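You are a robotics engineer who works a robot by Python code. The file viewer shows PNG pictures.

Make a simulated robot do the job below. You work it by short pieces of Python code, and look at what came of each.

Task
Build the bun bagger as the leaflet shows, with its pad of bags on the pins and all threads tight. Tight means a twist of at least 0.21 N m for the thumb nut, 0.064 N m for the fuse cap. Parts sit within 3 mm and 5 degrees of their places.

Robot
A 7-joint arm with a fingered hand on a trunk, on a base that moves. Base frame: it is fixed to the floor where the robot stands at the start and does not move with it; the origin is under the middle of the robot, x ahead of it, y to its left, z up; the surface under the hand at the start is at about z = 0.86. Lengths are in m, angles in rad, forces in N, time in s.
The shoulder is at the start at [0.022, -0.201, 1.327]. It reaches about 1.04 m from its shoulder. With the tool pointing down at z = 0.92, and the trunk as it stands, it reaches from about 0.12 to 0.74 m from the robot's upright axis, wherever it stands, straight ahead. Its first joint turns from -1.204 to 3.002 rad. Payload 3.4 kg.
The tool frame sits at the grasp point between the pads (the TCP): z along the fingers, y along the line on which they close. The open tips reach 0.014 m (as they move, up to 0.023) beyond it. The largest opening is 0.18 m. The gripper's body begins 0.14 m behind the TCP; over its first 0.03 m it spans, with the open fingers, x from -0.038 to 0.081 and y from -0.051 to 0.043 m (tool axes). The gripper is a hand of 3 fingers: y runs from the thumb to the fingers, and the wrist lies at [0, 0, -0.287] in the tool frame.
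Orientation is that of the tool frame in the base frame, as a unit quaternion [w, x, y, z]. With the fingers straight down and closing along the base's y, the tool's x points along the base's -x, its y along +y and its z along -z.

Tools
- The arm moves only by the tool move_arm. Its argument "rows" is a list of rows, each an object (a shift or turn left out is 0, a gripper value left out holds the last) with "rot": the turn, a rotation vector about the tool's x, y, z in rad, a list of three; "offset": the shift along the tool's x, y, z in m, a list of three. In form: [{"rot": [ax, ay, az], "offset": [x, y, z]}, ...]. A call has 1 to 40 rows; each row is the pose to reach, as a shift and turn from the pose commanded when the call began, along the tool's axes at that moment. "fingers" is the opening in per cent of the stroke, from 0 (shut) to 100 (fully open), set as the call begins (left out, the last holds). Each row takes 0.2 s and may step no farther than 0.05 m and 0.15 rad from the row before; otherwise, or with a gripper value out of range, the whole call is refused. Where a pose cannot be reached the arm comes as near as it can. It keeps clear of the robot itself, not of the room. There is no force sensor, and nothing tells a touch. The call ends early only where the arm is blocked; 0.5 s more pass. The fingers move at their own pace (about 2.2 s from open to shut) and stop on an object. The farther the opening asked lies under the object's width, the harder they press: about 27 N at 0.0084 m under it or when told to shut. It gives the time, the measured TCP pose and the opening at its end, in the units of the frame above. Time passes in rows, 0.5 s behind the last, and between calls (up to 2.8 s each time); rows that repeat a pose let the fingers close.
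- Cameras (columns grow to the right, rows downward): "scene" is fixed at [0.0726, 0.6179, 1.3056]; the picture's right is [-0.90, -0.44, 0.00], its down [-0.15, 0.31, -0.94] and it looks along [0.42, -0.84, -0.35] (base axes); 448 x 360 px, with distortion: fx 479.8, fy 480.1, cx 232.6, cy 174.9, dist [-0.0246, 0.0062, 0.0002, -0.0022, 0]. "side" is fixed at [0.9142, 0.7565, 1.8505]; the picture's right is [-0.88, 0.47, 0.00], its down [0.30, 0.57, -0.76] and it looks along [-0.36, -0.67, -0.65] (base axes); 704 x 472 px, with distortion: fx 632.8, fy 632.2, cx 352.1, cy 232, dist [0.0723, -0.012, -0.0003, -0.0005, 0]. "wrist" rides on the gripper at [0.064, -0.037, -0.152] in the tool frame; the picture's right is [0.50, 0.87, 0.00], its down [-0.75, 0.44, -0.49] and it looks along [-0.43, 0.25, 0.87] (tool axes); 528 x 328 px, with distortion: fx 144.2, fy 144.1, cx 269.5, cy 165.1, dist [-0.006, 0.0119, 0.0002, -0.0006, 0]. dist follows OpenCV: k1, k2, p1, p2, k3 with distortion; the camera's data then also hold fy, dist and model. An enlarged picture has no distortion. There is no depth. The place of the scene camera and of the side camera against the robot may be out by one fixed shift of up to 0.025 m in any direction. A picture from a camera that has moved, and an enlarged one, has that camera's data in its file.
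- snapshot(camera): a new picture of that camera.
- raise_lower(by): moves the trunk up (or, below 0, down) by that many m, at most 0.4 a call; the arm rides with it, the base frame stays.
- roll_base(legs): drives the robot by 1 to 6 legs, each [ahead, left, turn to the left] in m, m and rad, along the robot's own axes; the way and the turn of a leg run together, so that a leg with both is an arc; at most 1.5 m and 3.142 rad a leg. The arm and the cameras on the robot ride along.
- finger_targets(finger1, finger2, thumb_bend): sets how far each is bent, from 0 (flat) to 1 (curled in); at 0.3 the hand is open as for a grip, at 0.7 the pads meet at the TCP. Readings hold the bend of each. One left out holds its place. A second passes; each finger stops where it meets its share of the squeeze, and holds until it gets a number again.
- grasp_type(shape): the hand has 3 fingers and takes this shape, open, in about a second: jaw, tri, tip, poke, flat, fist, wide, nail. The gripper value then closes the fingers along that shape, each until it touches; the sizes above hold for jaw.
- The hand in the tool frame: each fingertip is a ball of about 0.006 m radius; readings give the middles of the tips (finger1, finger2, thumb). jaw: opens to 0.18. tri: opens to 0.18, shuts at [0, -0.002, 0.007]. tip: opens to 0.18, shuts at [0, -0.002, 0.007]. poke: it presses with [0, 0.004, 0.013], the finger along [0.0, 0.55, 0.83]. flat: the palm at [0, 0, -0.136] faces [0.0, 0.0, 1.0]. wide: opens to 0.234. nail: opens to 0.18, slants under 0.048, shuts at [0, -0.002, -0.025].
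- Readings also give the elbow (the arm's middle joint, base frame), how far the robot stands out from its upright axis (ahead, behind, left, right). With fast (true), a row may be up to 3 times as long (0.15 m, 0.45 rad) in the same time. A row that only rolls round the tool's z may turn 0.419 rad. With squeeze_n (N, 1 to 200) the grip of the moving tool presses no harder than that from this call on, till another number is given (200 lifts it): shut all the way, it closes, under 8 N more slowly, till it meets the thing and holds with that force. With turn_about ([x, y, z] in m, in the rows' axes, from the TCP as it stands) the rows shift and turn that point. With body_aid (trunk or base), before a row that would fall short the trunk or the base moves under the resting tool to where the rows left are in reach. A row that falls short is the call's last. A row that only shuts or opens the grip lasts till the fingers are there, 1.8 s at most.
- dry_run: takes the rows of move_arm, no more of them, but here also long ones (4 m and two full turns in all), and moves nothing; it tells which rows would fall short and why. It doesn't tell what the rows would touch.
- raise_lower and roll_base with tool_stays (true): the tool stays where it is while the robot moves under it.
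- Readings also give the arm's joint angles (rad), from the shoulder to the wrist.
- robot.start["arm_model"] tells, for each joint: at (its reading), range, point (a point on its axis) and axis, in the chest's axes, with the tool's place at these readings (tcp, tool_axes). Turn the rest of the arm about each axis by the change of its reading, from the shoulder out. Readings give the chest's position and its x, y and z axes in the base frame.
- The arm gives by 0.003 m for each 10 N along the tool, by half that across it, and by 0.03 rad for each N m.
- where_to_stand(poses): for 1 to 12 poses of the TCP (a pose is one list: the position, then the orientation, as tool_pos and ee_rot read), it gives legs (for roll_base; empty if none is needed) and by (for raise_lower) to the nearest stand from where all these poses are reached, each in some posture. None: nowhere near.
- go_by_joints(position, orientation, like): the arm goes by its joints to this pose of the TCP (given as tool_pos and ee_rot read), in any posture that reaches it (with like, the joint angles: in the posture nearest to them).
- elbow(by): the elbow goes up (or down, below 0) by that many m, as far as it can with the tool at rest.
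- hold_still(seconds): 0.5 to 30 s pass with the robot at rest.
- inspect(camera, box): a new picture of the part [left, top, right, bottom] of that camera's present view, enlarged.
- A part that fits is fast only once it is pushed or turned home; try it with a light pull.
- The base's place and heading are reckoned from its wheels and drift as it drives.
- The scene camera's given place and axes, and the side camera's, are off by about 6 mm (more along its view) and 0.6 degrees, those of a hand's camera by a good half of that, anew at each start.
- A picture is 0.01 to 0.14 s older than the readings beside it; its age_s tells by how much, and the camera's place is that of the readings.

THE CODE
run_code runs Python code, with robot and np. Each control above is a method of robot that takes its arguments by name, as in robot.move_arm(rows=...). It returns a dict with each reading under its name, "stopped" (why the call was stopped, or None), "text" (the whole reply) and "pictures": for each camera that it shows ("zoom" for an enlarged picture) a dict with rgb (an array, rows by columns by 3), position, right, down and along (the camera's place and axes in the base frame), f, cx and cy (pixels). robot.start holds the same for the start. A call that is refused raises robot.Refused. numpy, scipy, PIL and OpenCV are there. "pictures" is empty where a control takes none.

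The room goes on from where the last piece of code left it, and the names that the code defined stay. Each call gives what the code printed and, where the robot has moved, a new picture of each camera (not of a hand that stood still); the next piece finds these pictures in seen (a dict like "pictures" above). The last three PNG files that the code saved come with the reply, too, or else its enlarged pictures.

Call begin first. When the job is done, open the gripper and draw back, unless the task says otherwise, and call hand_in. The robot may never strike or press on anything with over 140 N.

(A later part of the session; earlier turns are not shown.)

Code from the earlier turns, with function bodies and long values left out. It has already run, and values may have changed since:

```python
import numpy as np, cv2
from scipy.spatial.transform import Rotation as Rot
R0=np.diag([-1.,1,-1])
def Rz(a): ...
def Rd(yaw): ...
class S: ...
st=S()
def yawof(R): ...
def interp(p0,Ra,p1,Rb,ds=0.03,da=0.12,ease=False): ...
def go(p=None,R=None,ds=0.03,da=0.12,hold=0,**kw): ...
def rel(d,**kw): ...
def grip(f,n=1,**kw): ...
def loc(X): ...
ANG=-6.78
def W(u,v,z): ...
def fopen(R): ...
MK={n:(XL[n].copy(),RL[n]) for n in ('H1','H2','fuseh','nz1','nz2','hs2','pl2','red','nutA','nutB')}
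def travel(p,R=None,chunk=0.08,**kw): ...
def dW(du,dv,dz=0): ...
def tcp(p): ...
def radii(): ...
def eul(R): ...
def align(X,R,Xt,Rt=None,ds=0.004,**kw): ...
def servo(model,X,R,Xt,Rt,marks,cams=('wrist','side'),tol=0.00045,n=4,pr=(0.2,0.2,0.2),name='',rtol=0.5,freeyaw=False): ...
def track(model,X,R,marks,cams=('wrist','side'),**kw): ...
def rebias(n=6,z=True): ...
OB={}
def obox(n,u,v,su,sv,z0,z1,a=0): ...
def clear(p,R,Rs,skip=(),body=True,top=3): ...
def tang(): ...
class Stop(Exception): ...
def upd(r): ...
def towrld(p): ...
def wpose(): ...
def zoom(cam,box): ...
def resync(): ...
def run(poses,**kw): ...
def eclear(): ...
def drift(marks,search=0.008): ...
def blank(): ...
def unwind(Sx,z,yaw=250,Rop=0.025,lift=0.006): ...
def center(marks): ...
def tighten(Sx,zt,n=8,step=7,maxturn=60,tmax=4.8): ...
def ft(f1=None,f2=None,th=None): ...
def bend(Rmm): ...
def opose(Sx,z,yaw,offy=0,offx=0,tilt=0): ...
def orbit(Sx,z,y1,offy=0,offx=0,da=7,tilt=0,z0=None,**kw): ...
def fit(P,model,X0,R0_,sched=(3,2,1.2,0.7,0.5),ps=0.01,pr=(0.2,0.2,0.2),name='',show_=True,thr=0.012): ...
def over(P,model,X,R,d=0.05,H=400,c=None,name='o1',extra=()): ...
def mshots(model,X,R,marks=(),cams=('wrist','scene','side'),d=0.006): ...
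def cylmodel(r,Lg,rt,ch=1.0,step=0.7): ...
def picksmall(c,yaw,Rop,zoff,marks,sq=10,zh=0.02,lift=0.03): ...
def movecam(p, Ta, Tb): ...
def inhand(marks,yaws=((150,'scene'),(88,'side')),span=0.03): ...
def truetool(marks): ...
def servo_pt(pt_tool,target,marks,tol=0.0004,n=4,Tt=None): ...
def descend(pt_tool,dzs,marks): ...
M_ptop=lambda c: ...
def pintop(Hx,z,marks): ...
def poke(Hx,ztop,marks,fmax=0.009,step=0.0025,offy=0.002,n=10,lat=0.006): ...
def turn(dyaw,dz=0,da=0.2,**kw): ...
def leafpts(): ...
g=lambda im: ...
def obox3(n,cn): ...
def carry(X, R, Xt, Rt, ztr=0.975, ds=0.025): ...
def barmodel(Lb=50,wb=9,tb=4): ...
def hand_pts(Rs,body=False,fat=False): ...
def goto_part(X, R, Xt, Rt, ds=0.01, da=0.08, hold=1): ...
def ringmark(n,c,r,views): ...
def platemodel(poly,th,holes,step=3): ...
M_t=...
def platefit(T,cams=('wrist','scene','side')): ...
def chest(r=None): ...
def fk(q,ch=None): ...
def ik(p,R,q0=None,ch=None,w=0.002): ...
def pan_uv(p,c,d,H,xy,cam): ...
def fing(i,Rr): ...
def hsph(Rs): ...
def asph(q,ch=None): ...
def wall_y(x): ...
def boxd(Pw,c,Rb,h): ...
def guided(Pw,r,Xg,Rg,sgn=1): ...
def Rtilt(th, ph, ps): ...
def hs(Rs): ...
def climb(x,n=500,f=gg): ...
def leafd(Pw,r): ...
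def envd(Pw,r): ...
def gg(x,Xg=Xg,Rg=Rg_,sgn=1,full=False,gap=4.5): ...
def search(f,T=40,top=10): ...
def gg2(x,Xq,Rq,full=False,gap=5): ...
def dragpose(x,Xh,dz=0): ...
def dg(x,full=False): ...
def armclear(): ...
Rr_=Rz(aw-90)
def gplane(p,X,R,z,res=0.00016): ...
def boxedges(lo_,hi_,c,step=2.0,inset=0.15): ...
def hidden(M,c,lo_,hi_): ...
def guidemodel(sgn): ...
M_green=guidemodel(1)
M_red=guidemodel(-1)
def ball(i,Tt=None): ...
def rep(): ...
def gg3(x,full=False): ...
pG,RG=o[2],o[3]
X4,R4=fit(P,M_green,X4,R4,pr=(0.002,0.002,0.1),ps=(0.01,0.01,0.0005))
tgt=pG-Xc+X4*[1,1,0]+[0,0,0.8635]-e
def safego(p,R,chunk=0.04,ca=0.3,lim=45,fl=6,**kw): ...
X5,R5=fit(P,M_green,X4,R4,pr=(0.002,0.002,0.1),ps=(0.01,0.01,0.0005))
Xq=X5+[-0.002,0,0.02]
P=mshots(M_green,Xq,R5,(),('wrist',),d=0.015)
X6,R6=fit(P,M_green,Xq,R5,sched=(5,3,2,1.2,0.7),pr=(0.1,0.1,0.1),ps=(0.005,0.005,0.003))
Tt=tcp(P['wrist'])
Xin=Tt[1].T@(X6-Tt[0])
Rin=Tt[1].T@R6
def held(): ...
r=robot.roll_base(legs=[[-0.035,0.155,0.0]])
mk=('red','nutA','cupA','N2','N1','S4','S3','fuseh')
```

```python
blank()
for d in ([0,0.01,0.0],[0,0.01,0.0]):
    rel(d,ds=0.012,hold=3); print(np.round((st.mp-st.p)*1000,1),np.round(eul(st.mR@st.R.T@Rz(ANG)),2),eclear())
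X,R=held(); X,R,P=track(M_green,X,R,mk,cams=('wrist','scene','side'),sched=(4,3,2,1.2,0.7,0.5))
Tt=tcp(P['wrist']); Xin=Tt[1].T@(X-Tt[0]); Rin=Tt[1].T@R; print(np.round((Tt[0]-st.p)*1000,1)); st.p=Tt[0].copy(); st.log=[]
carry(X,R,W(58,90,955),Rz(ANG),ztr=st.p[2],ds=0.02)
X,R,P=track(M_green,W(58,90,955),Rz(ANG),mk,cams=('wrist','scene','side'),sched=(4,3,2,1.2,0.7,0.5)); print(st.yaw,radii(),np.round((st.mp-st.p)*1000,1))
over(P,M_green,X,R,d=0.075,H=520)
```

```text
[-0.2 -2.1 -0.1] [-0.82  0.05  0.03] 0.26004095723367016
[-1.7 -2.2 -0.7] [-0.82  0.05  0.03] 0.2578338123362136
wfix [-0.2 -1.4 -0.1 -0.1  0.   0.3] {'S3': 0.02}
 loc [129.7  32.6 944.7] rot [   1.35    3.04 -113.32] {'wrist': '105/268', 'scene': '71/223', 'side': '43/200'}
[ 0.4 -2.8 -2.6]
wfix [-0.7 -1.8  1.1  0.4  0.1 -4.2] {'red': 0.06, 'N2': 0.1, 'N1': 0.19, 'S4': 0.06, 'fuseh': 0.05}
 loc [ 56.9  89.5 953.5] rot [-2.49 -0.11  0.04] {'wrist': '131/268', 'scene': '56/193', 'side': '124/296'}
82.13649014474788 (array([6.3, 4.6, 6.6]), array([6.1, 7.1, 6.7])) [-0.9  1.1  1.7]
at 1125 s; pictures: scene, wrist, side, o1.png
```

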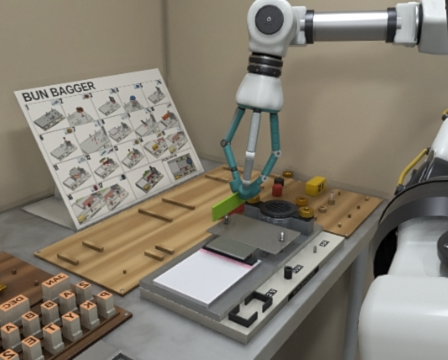

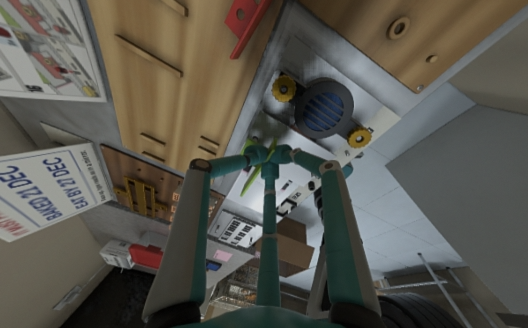

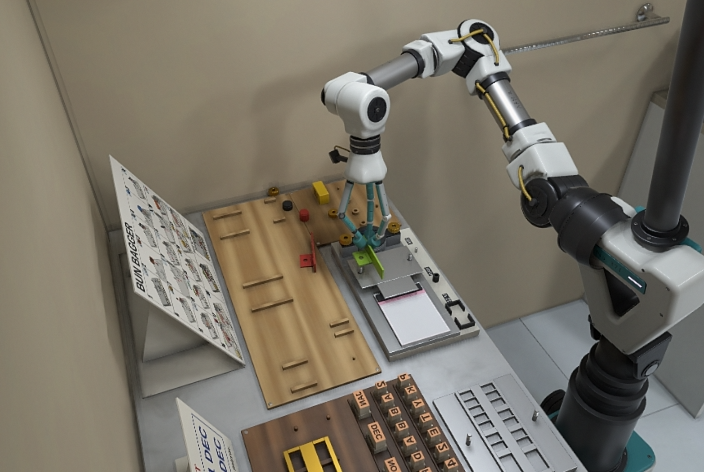

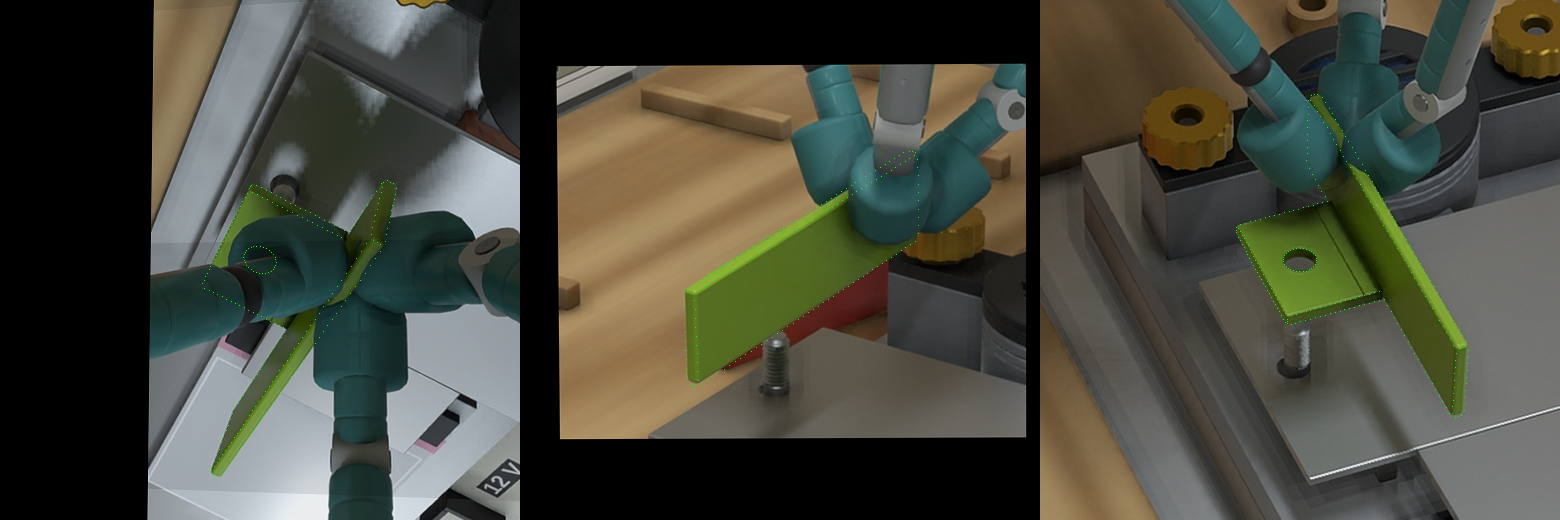

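```python
blank()
mk=('red','N2','N1','S4','fuseh')
X,R,P,ok=servo(M_green,X,R,W(58,90,936),Rz(ANG),mk,cams=('wrist','scene','side'),rtol=1.2,n=4)
print(ok)
if ok:
    rel([0,0,-0.009],ds=0.0015,hold=1)
    X,R,P=track(M_green,X-[0,0,0.009],R,mk,cams=('wrist','scene','side'),sched=(3,2,1.2,0.7,0.5))
print(radii(),np.round((st.mp-st.p)*1000,1))
over(P,M_green,X,R,d=0.075,H=520)
```

```text
wfix [-1.7 -2.   0.5  0.2  0.1 -2.5] {'N1': 0.04, 'S4': 0.03, 'fuseh': 0.04}
 loc [ 58.3  89.3 935.7] rot [-0.13 -0.11  0.  ] {'wrist': '120/268', 'scene': '25/168', 'side': '137/296'}
wfix [-1.8 -2.   0.7  0.3  0.2 -2.8] {'N1': 0.05, 'S4': 0.03, 'fuseh': 0.05}
 loc [ 58.2  89.5 935.9] rot [-0.26  0.32  0.25] {'wrist': '100/268', 'scene': '24/168', 'side': '141/296'}
wfix [-0.7 -2.   0.1 -0.1  0.   0.3] {'N2': 0.02}
 loc [ 57.8  90.4 936.2] rot [-0.02 -0.21 -0.09] {'wrist': '114/268', 'scene': '42/168', 'side': '137/296'}
wfix [-1.3 -1.7 -0.8 -0.5 -0.  -0.8] {'N2': 0.07, 'S4': 0.08}
 loc [ 57.5  90.2 936.1] rot [-0.32  0.05  0.18] {'wrist': '121/268', 'scene': '22/168', 'side': '140/296'}
False
(array([6.3, 4.6, 6.6]), array([6.1, 7.1, 6.7])) [-1.6 -1.2  2.5]
at 1129 s; pictures: scene, wrist, side, o1.png
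```

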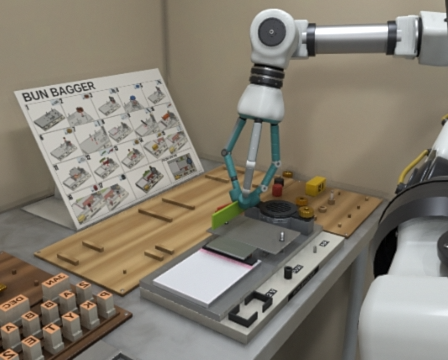

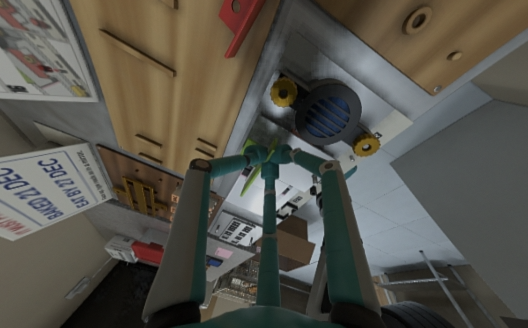

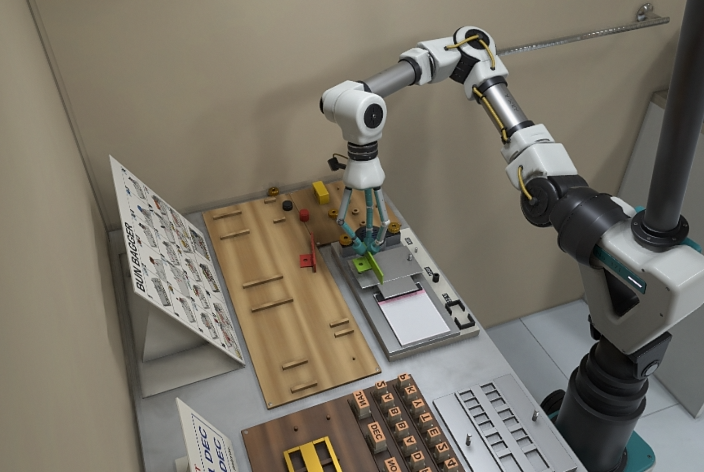

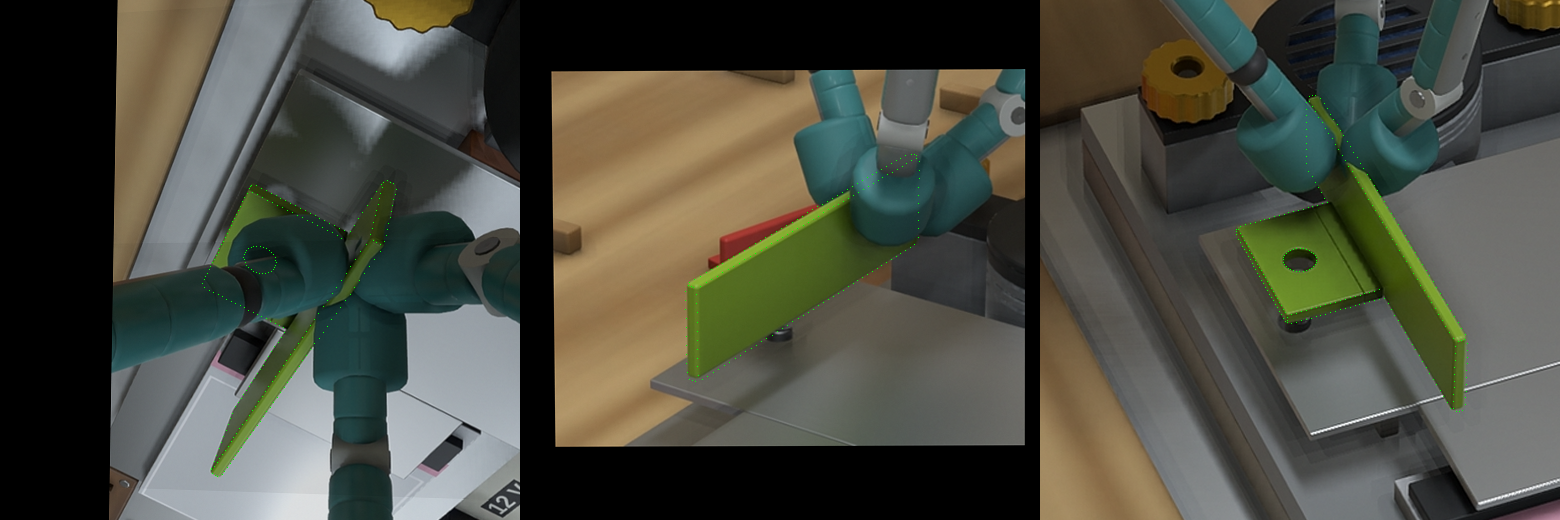

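```python
blank()
rel(dW(0.3,-0.1,-9),ds=0.0015,hold=1)
X,R,P=track(M_green,W(58,90,927),R,mk,cams=('wrist','scene','side'),sched=(3,2,1.2,0.7,0.5))
print(radii(),np.round((st.mp-st.p)*1000,1))
over(P,M_green,X,R,d=0.06,H=520)
```

```text
wfix: none
 loc [ 58.4  90.7 927.2] rot [-0.17  0.42 -0.07] {'wrist': '51/268', 'scene': '42/168', 'side': '149/296'}
(array([6.3, 4.6, 6.6]), array([6.1, 7.1, 6.7])) [-1.4  0.1  1.3]
at 1130 s; pictures: scene, wrist, side, o1.png
```

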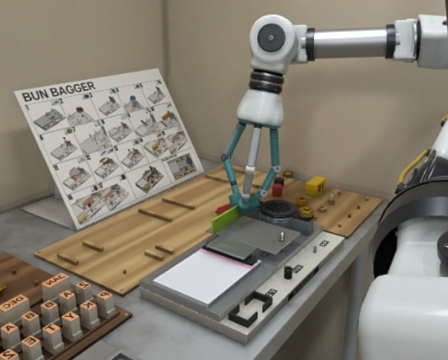

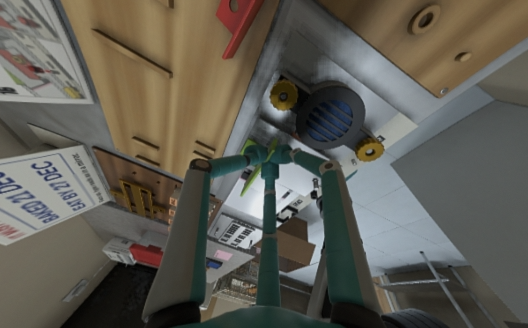

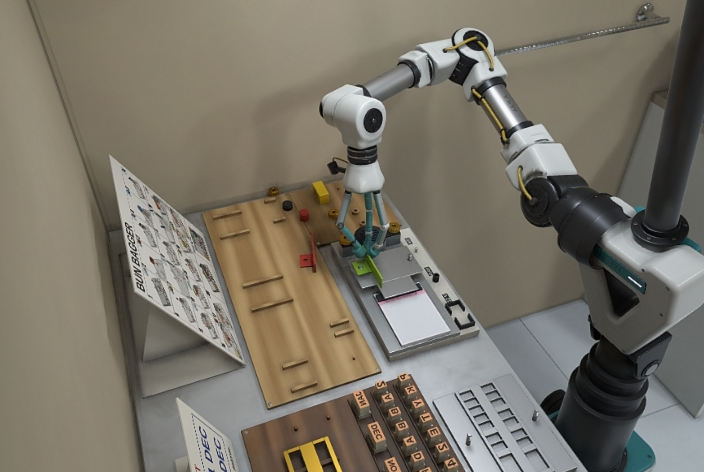

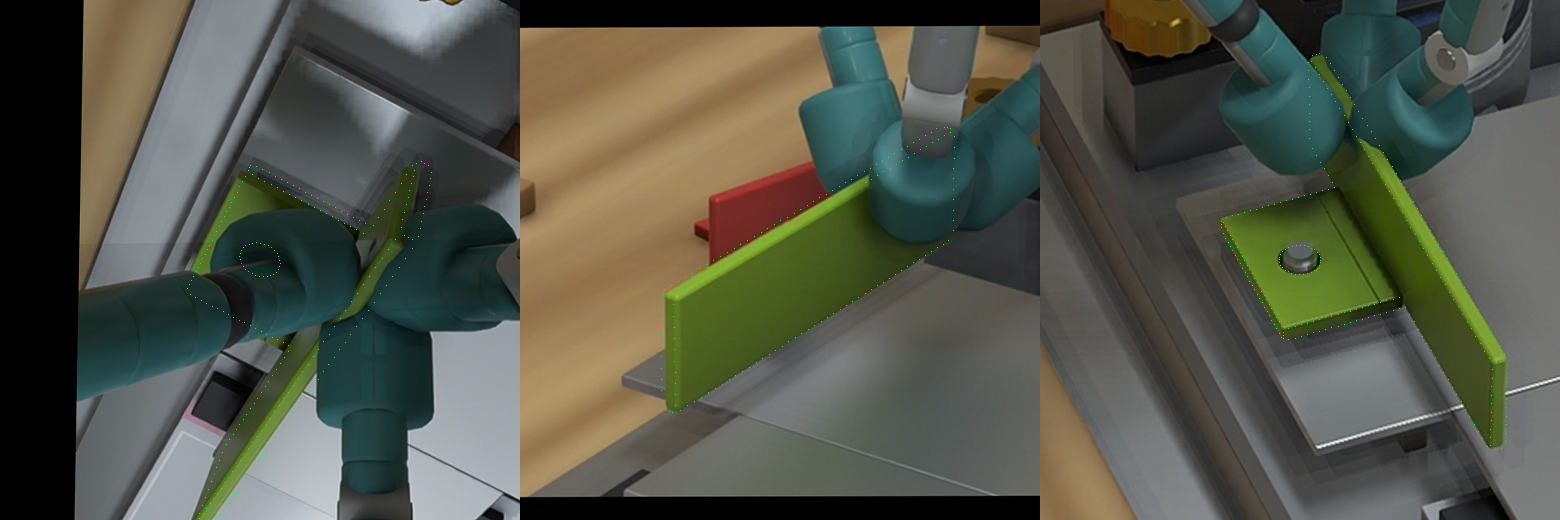

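```python
blank()
rel(dW(-0.2,-0.4,-11.2),ds=0.0015,hold=1)
X,R,P=track(M_green,W(58,90,916),R,(),cams=('scene','side'),sched=(3,2,1.2,0.7,0.5)); print(radii(),np.round((st.mp-st.p)*1000,1))
if loc(X)[2]>916.3: rel([0,0,-(loc(X)[2]-915.7)/1000],ds=0.001,hold=1)
grip(fopen(0.016),n=2); grip(fopen(0.024),n=2); print(radii())
rel([0,0,0.05],ds=0.008,hold=1)
X,R,P=track(M_green,W(58,90,915.7),Rz(ANG),mk+('S3',),cams=('wrist','scene','side'),sched=(3,2,1.2,0.7,0.5))
over(P,M_green,X,R,d=0.075,H=520)
```

```text
loc [ 57.2  88.6 917.7] rot [-1.96 -2.    0.95] {'scene': '26/202', 'side': '57/296'}
(array([5.2, 4.5, 4.9]), array([6.2, 6. , 5.9])) [-1.3 -1.2  2.5]
(array([23.3, 24.6, 23.3]), array([6.4, 7.7, 6.8]))
wfix [ 0.4 -1.9 -0.5 -0.8 -0.  -1.5] {'N2': 0.22, 'N1': 0.44, 'S4': 0.07, 'fuseh': 0.05, 'S3': 0.21}
 loc [ 57.7  89.1 917.5] rot [-0.41 -1.55  0.72] {'wrist': '46/269', 'scene': '31/200', 'side': '54/296'}
at 1137 s; pictures: scene, wrist, side, o1.png
```

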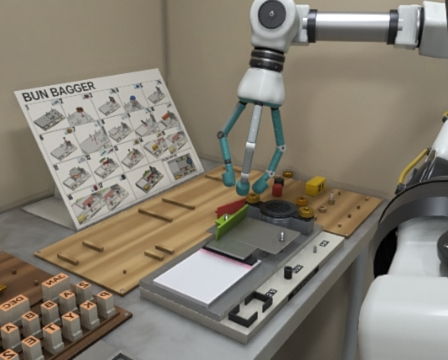

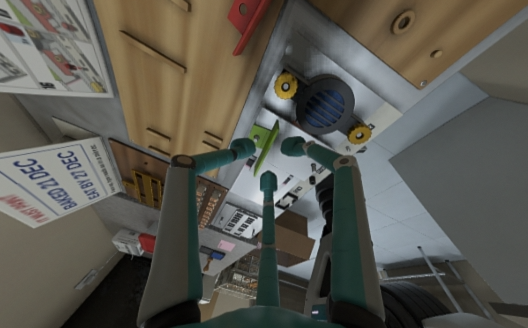

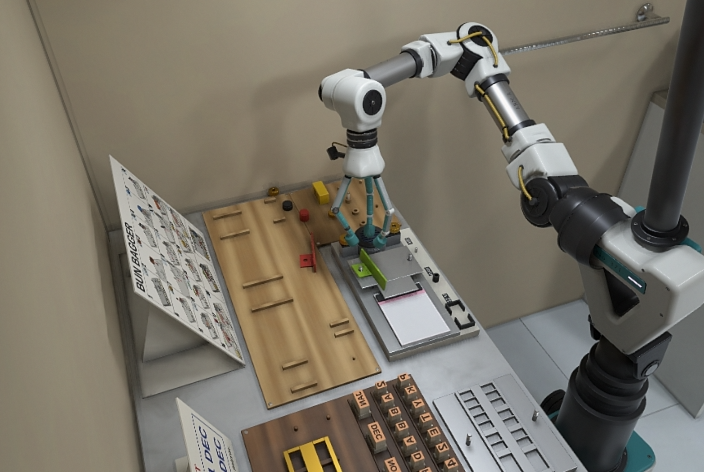

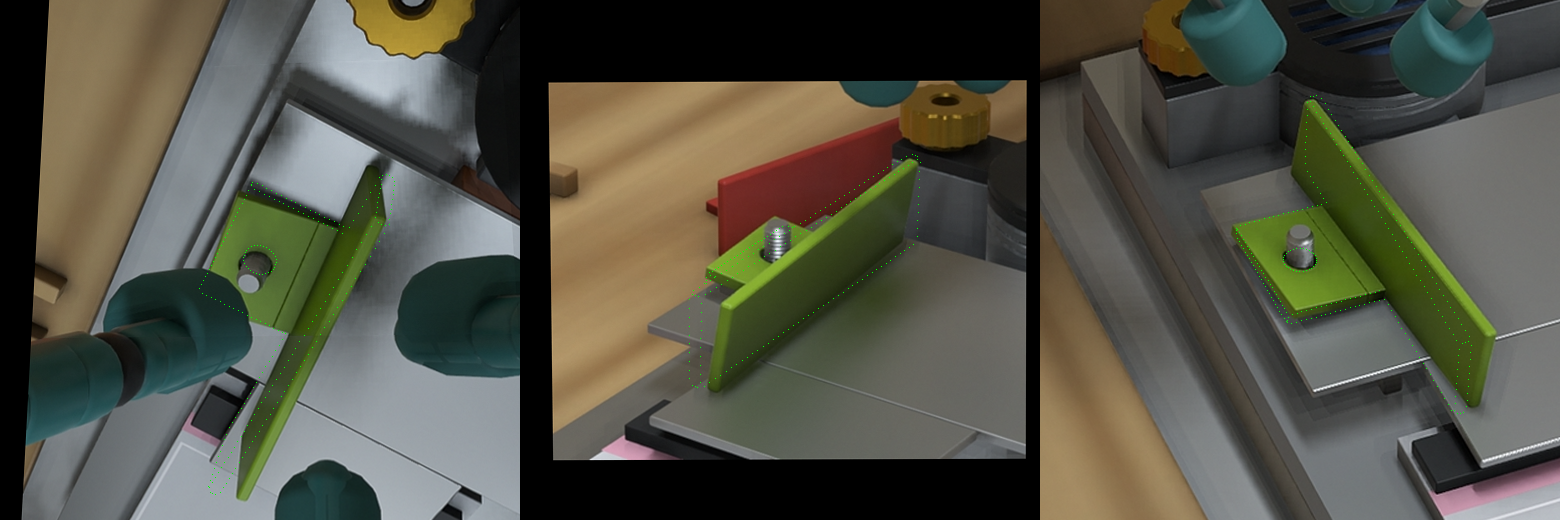

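```python
blank()
Ri=Rz(ANG+3)@Rot.from_euler('y',-10,degrees=True).as_matrix()
X,R=fit(P,M_green,W(58,90,919.5),Ri,sched=(4,3,2,1.2,0.7,0.5),pr=(0.4,0.4,0.4))
for pt in ((-22,-40,-4),(-22,70,-4),(12,20,-4),(12,-20,-4)): print(pt,loc(X+R@np.array(pt)/1000))
over(P,M_green,X,R,d=0.06,H=520)
Pp=mshots(M_t,W(0,90,911.7),Rz(ANG),mk,('wrist','scene','side')); fit(Pp,M_t,W(0.5,89.8,911.7),Rz(ANG),sched=(2,1.2,0.7,0.5),name='plate')
```

```text
loc [ 58.3  90.5 919.3] rot [  0.56 -10.03   6.16] {'wrist': '147/297', 'scene': '108/240', 'side': '120/296'}
(-22, -40, -4) [ 41.7  48.4 911.8]
(-22, 70, -4) [ 30.  157.8 910.9]
(12, 20, -4) [ 68.6 111.7 917.2]
(12, -20, -4) [ 72.8  71.9 917.6]
wfix [ 0.2 -1.6 -0.7 -0.4 -0.8 -0.7] {'N2': 0.36, 'N1': 0.15, 'S4': 0.12, 'fuseh': 0.11}
plate loc [  0.7  89.3 911.5] rot [-0.42  0.01  0.21] {'wrist': '81/275', 'scene': '140/318', 'side': '149/318'}
at 1137 s; pictures: o1.png
```

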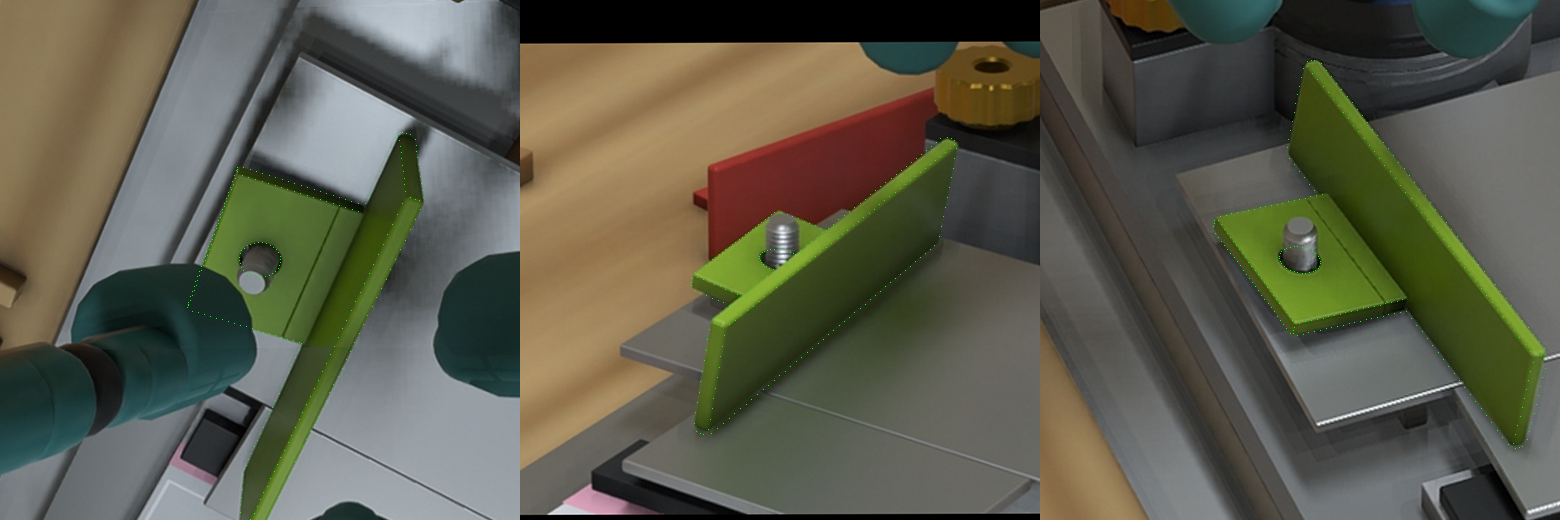

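```python
blank()
yw=yawof(R@R0)+90; cen=X+R@np.array([-22.2,20,18.5])/1000; pg=cen+[0,0,0.009]
go([st.p[0],st.p[1],0.985]); go([pg[0],pg[1],0.975],Rd(yw),fingers=fopen(0.022),hold=2); st.yaw=yw
center(mk+('S3',)); go([pg[0],pg[1],0.957],hold=1); center(mk+('S3',))
H=hs(np.array([22,22,22.])); Pw=pg+H[:,:3]@Rd(yw).T/1000; print('guide',(guided(Pw,H[:,3]/1000,X,R)*1000).min(),clear(pg,Rd(yw),22))
go(pg,ds=0.004,hold=1); grip(0,n=8,squeeze_n=12); print(radii(),tang())
X,R,P=track(M_green,X,R,mk,cams=('wrist','scene','side'),sched=(4,3,2,1.2,0.7,0.5))
over(P,M_green,X,R,d=0.06,H=520)
```

```text
tcp err [-0.2 -0.7  1.3]
tcp err [-0.3 -0.1  0.1]
guide 4.444754598894755 [(10.8, 'S3', 2), (14.7, 'plate', 2), (15.1, 'tongue', 1)]
(array([5.1, 4.5, 9.5]), array([7.1, 6.3, 5.8])) [ 0.3 -0.4 -0.8]
wfix [-0.8 -0.8  0.2 -0.9 -0.3 -3.5] {'N2': 0.08, 'N1': 0.01, 'fuseh': 0.07}
 loc [ 56.9  90.8 917. ] rot [ 1.   -1.07  6.27] {'wrist': '119/297', 'scene': '19/206', 'side': '111/296'}
at 1144 s; pictures: scene, wrist, side, o1.png
```

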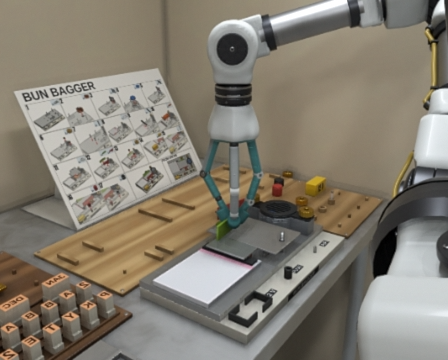

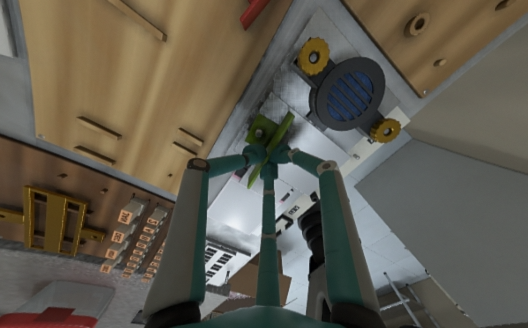

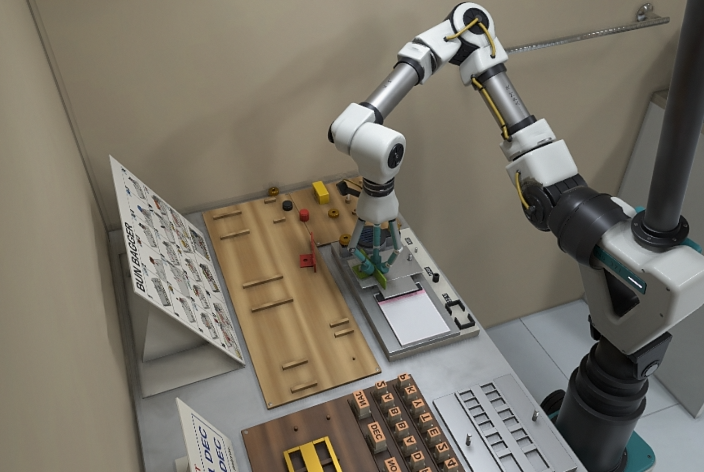

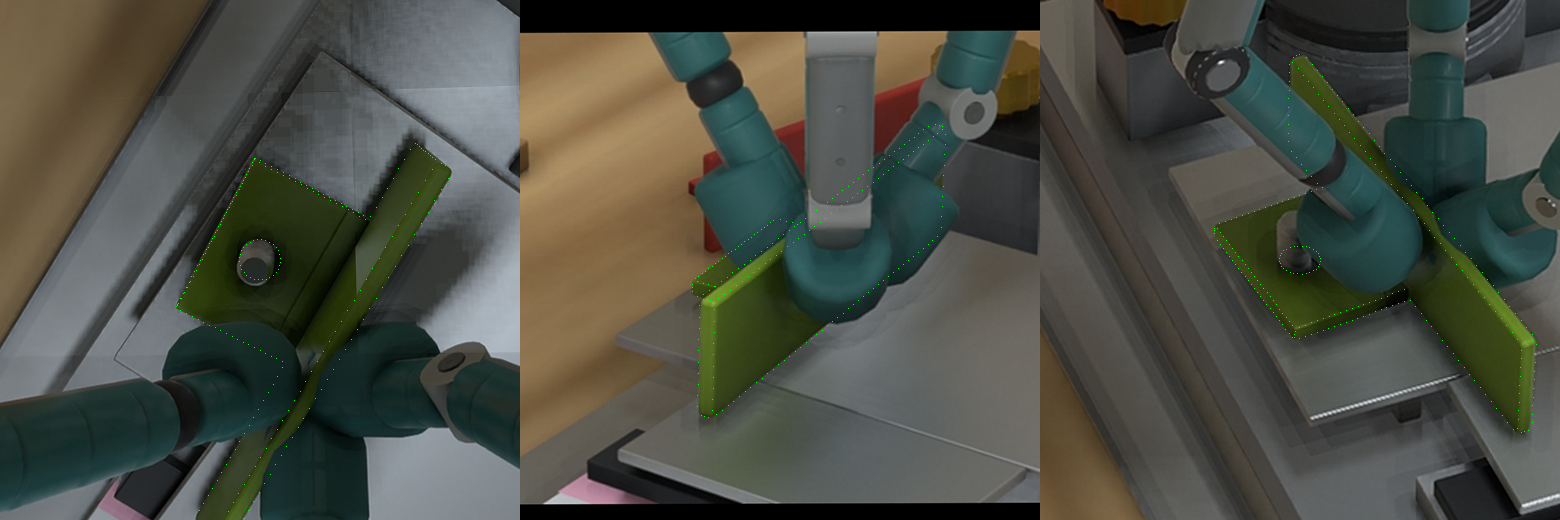

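```python
blank()
Rt_=Rz(ANG)@Rot.from_euler('x',-0.45,degrees=True).as_matrix()
align(X,R,W(58,90,917),Rt_,hold=1)
X,R,P=track(M_green,W(58,90,917),Rt_,mk,cams=('wrist','scene','side'),sched=(3,2,1.2,0.7,0.5)); print(radii(),tang())
align(X,R,W(58,90,915.3),Rt_,hold=1)
X,R,P=track(M_green,W(58,90,915.7),Rt_,mk,cams=('wrist','scene','side'),sched=(3,2,1.2,0.7,0.5)); print(radii(),tang())
over(P,M_green,X,R,d=0.06,H=520)
```

```text
wfix [-0.6 -1.6  0.8 -0.1 -0.1 -1.6] {'N2': 0.03, 'N1': 0.04}
 loc [ 57.6  90.2 916.7] rot [-0.12  0.17 -0.56] {'wrist': '118/256', 'scene': '26/193', 'side': '111/296'}
(array([5.1, 4.5, 8. ]), array([7.1, 6.3, 5.9])) [ 0.3 -0.4  0.5]
wfix [-0.4 -1.5  0.5 -0.1  0.1  0.3] {'N2': 0.01}
 loc [ 58.1  90.5 915.7] rot [-0.03  0.73 -0.29] {'wrist': '120/256', 'scene': '41/193', 'side': '123/296'}
(array([5.1, 4.5, 8. ]), array([7.1, 6.3, 5.9])) [ 0.3 -0.4  0.5]
at 1146 s; pictures: scene, wrist, side, o1.png
```

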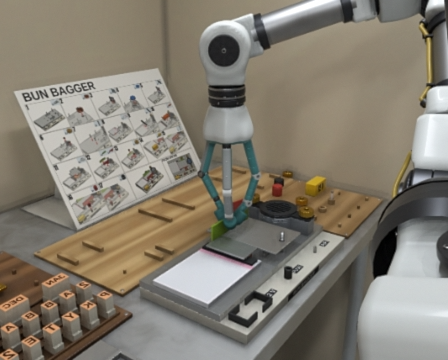

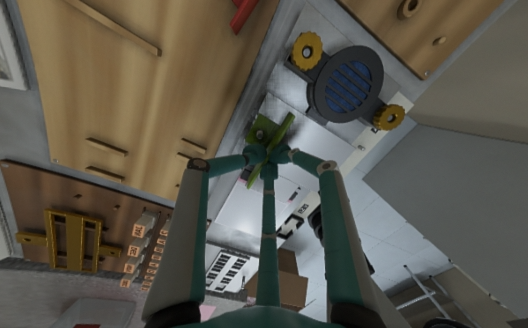

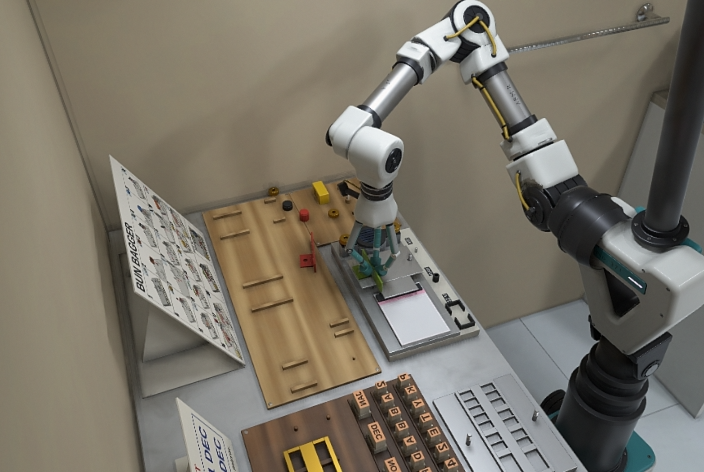

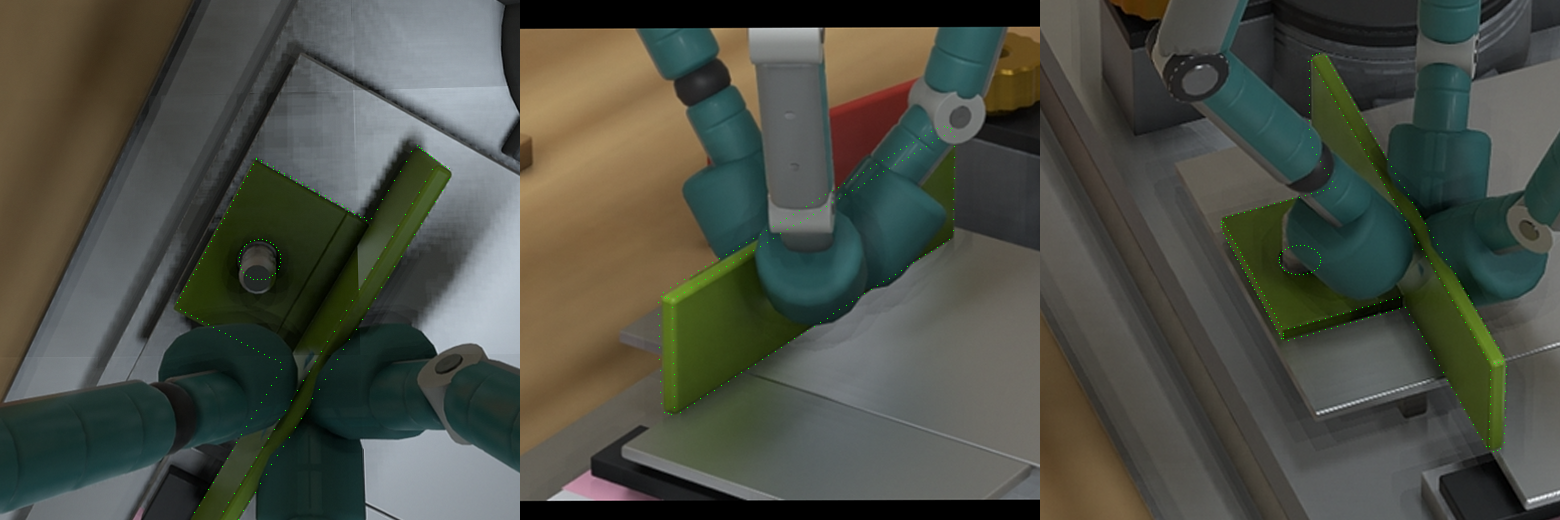

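```python
blank()
grip(fopen(0.014),n=2); grip(fopen(0.022),n=2); print(radii())
rel([0,0,0.05],ds=0.008,hold=1)
X,R,P=track(M_green,W(58,90,915.7),Rz(ANG),mk+('S3',),cams=('wrist','scene','side'),sched=(3,2,1.2,0.7,0.5)); XG,RGn=X,R
over(P,M_green,X,R,d=0.06,H=520)
obox('gwall',38,105,4,110,911.7,939.7); obox('gtab',55,90,30,40,911.7,915.7)
Xr=MK['red'][0].copy(); print('red tab az',yawof(Rr_@R0))
# red: thumb on the tab side -> yaw = tab az + 90 ; final yaw = ANG+180+90
for nm,y0,y1 in (('thumb on tab side',yawof(Rr_@R0)+90,ANG+270),('fingers on tab side',yawof(Rr_@R0)-90,ANG+90)):
    for y,pp in ((y0,Xr+[0,0,0.03]),(y1,W(-38,110,945))):
        for yy in (y,y-360,y+360):
            if -130<yy<290:
                q0=np.array(st.r['joint angles']); q0[6]-=np.radians(yy-st.yaw); q,e=ik(pp,Rd(yy),q0); print(nm,round(yy),np.round(q,2),round(e,4))
```

```text
(array([21.8, 21.8, 22.6]), array([6.9, 6.6, 6.6]))
wfix [-1.2 -0.5  1.3  0.1  0.2 -1.4] {'N2': 0.03, 'N1': 0.05, 'fuseh': 0.03}
 loc [ 59.   90.  915.4] rot [ 0.48 -0.06  0.31] {'wrist': '122/256', 'scene': '82/193', 'side': '108/296'}
red tab az -21.55525281425936
thumb on tab side 68 [-0.08  2.15  0.02  1.55 -0.99  1.3   0.38] 0.0
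thumb on tab side 262 [ 0.43  2.21 -0.09  2.22 -0.98  1.33 -2.53] 0.0
thumb on tab side -98 [ 0.44  2.55 -0.55  2.17 -0.54  1.    2.98] 0.0758
fingers on tab side -112 [-0.12  2.55 -0.48  1.61 -0.32  0.98  2.98] 0.0288
fingers on tab side 248 [-0.08  2.15  0.02  1.55 -0.99  1.3  -2.76] 0.0
fingers on tab side 82 [ 0.43  2.21 -0.09  2.22 -0.98  1.33  0.61] 0.0
at 1150 s; pictures: scene, wrist, side, o1.png
```

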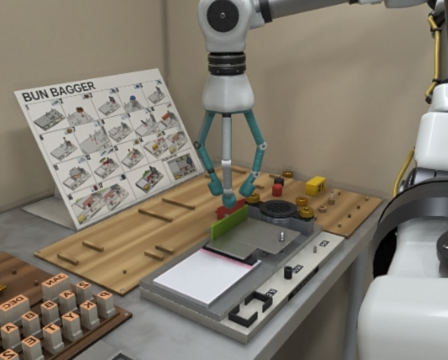

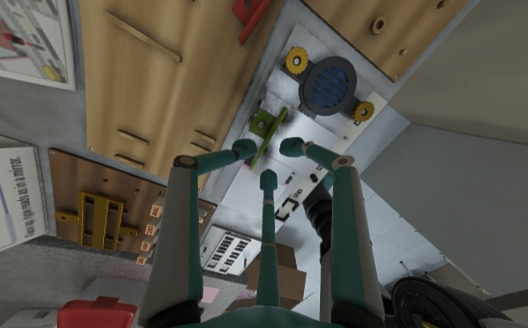

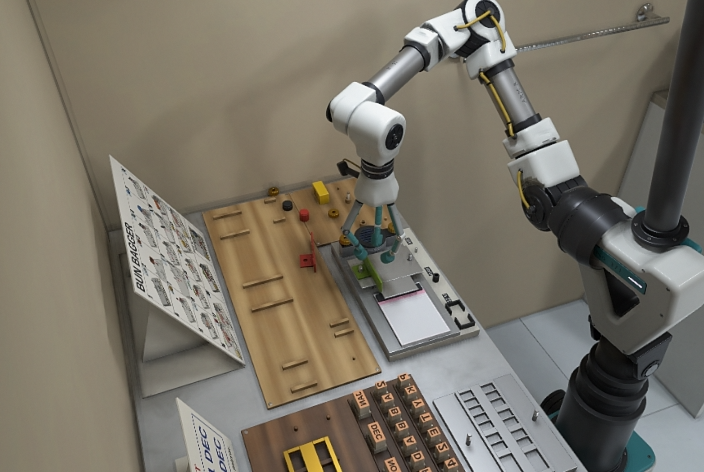

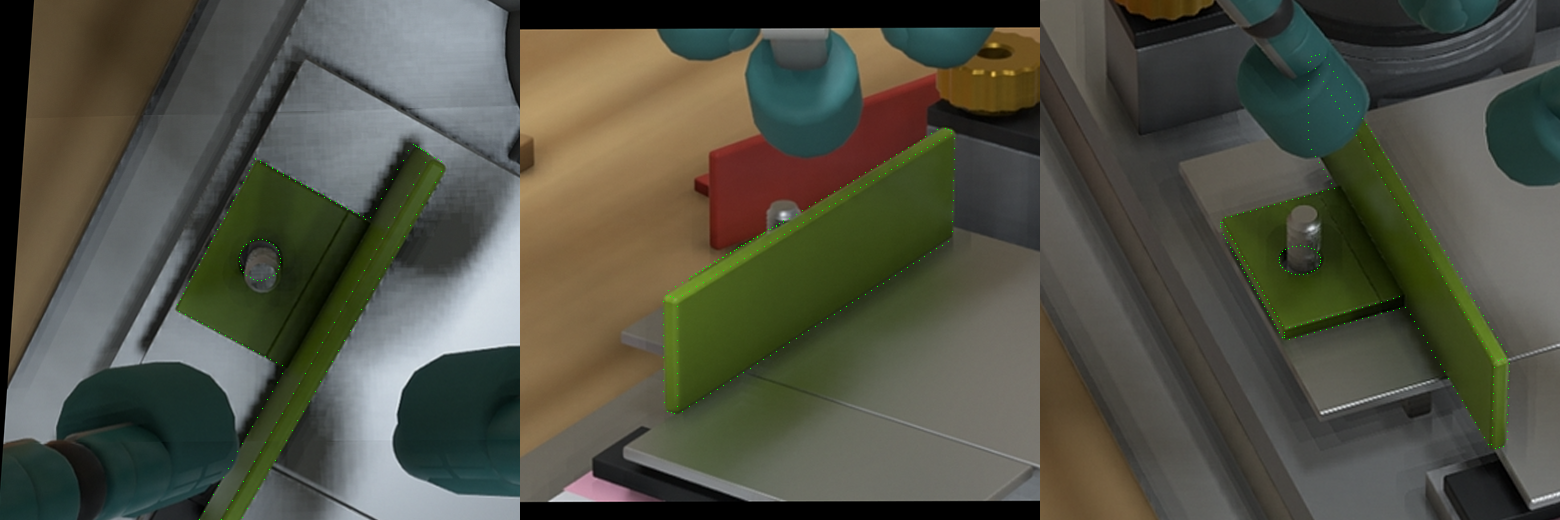

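```python
blank()
yw=yawof(Rr_@R0)+90; cen=Xr+Rr_@np.array([-22.2,-19,18])/1000; pg=cen+[0,0,0.009]
go([st.p[0],st.p[1],0.985]); travel([pg[0],pg[1],0.985],yw,fingers=fopen(0.022)); go([pg[0],pg[1],0.925],ds=0.015,hold=2)
mk2=('red','nutA','cupA','N1','N2')
X,R,P=track(M_red,Xr,Rr_,mk2,cams=('wrist','scene','side'),sched=(3,2,1.2,0.7,0.5)); Tt=tcp(P['wrist']); print(X,np.round((Tt[0]-st.p)*1000,1)); st.p=Tt[0].copy(); st.log=[]
cen=X+R@np.array([-22.2,-19,18])/1000; pg=cen+[0,0,0.009]; print(clear(pg,Rd(yw),22,skip=('red','redtab')))
go(pg,ds=0.005,hold=1); grip(0,n=8,squeeze_n=12); print(radii(),tang())
rel([0,0,0.03],ds=0.005,hold=1); MK.pop('red'); OB.pop('red'); OB.pop('redtab')
X,R,P=track(M_red,X+[0,0,0.03],R,mk2[1:],cams=('wrist','scene','side'),sched=(4,3,2,1.2,0.7,0.5))
over(P,M_red,X,R,d=0.075,H=520)
```

```text
wfix [-0.5 -0.7  0.5 -0.6  0.6 -2. ] {'cupA': 0.05, 'N1': 0.03, 'N2': 0.02}
 loc [144.9 -31.4 870.6] rot [  0.57   0.29 -14.05] {'wrist': '123/269', 'scene': '27/182', 'side': '136/232'}
[ 0.528  -0.2258  0.8706] [-0.5  0.2  2. ]
[(23.5, 'deck', 0), (25.6, 'N1', 1), (29.1, 'ears', 1)]
(array([5.2, 5.1, 9. ]), array([6. , 5.9, 6.1])) [ 0.1 -0.9 -0.1]
wfix [-1.1 -1.4 -0.2 -0.3  0.5 -1.3] {'cupA': 0.04, 'N1': 0.04}
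 loc [145.9 -33.4 901.1] rot [ -1.2    1.07 -13.12] {'wrist': '122/269', 'scene': '17/182', 'side': '129/232'}
at 1161 s; pictures: scene, wrist, side, o1.png
```

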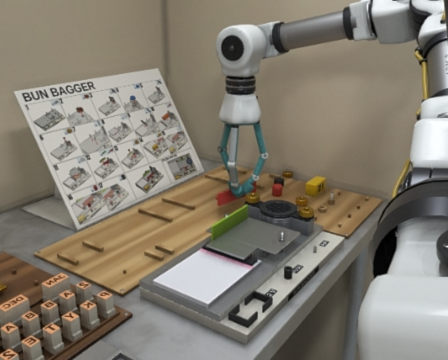

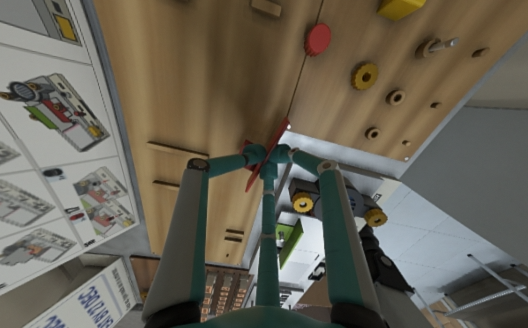

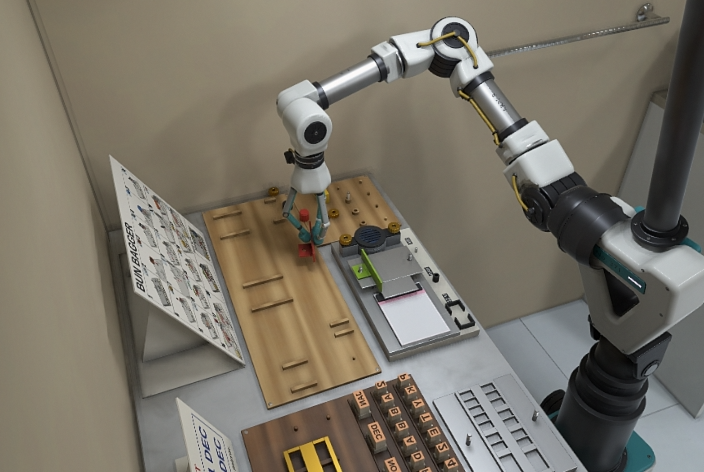

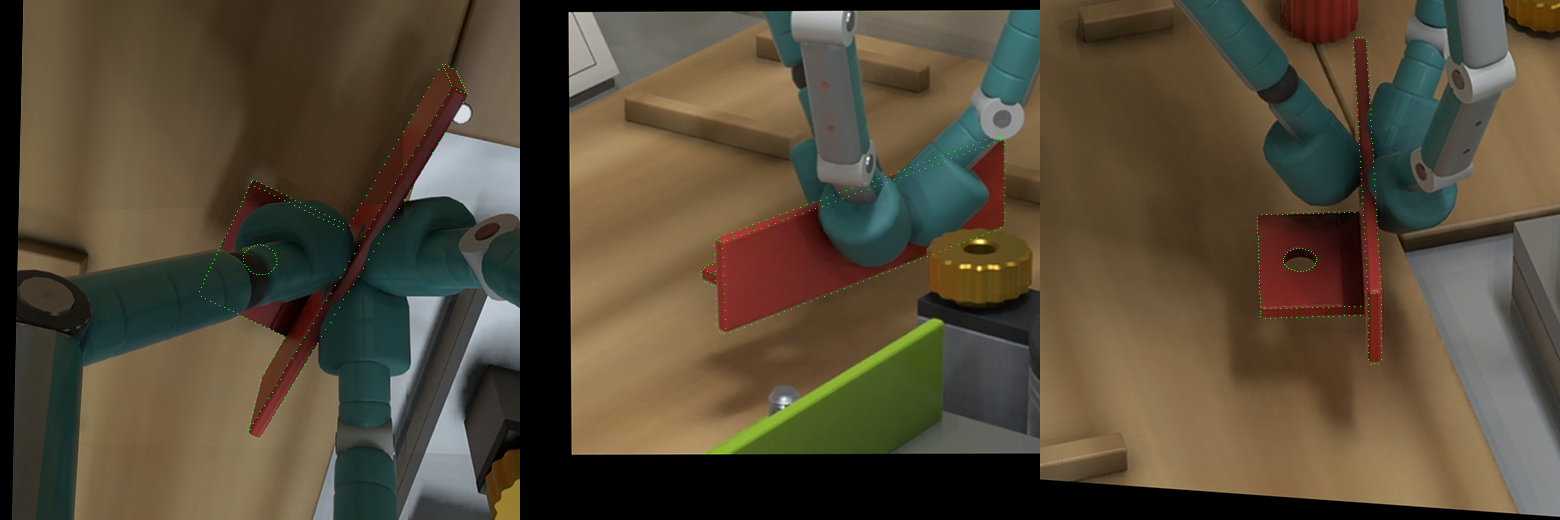

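```python
blank()
RtR=Rz(ANG+180); st.ytarget=262
carry(X,R,W(-58,90,950),RtR,ztr=1.0,ds=0.02); print(st.yaw,st.r['joint angles'])
mk=('N1','N2','S3','fuseh','cupA')
X,R,P=track(M_red,W(-58,90,950),RtR,mk,cams=('wrist','scene','side'),sched=(4,3,2,1.2,0.7,0.5))
X,R,P,ok=servo(M_red,X,R,W(-58,90,936),RtR,mk,cams=('wrist','scene','side'),rtol=0.8,n=4); print(ok)
over(P,M_red,X,R,d=0.075,H=520)
```

```text
261.5680546706114 [0.166, 1.922, 0.428, 2.155, -1.098, 1.705, -2.3]
wfix [ 0.6 -2.3 -0.8  0.3 -0.4 -1.5] {'N1': 0.07, 'N2': 0.04, 'S3': 0.08, 'fuseh': 0.06, 'cupA': 0.04}
 loc [-58.1  88.3 947.9] rot [ -1.74  -0.41 179.54] {'wrist': '109/269', 'scene': '128/295', 'side': '67/262'}
wfix [-0.6 -0.4  0.2 -0.2  0.1 -1.9] {'N1': 0.07, 'N2': 0.06, 'S3': 0.1, 'fuseh': 0.05, 'cupA': 0.02}
 loc [-56.8  89.9 936.6] rot [  0.46  -0.17 179.96] {'wrist': '133/269', 'scene': '122/295', 'side': '64/260'}
wfix [-0.2 -1.2  0.9 -0.9  0.3  0.1] {'N1': 0.06, 'N2': 0.09, 'S3': 0.14, 'fuseh': 0.06}
 loc [-58.2  89.9 936.1] rot [  0.22   0.26 179.94] {'wrist': '129/269', 'scene': '114/295', 'side': '60/262'}
True
at 1173 s; pictures: scene, wrist, side, o1.png
```

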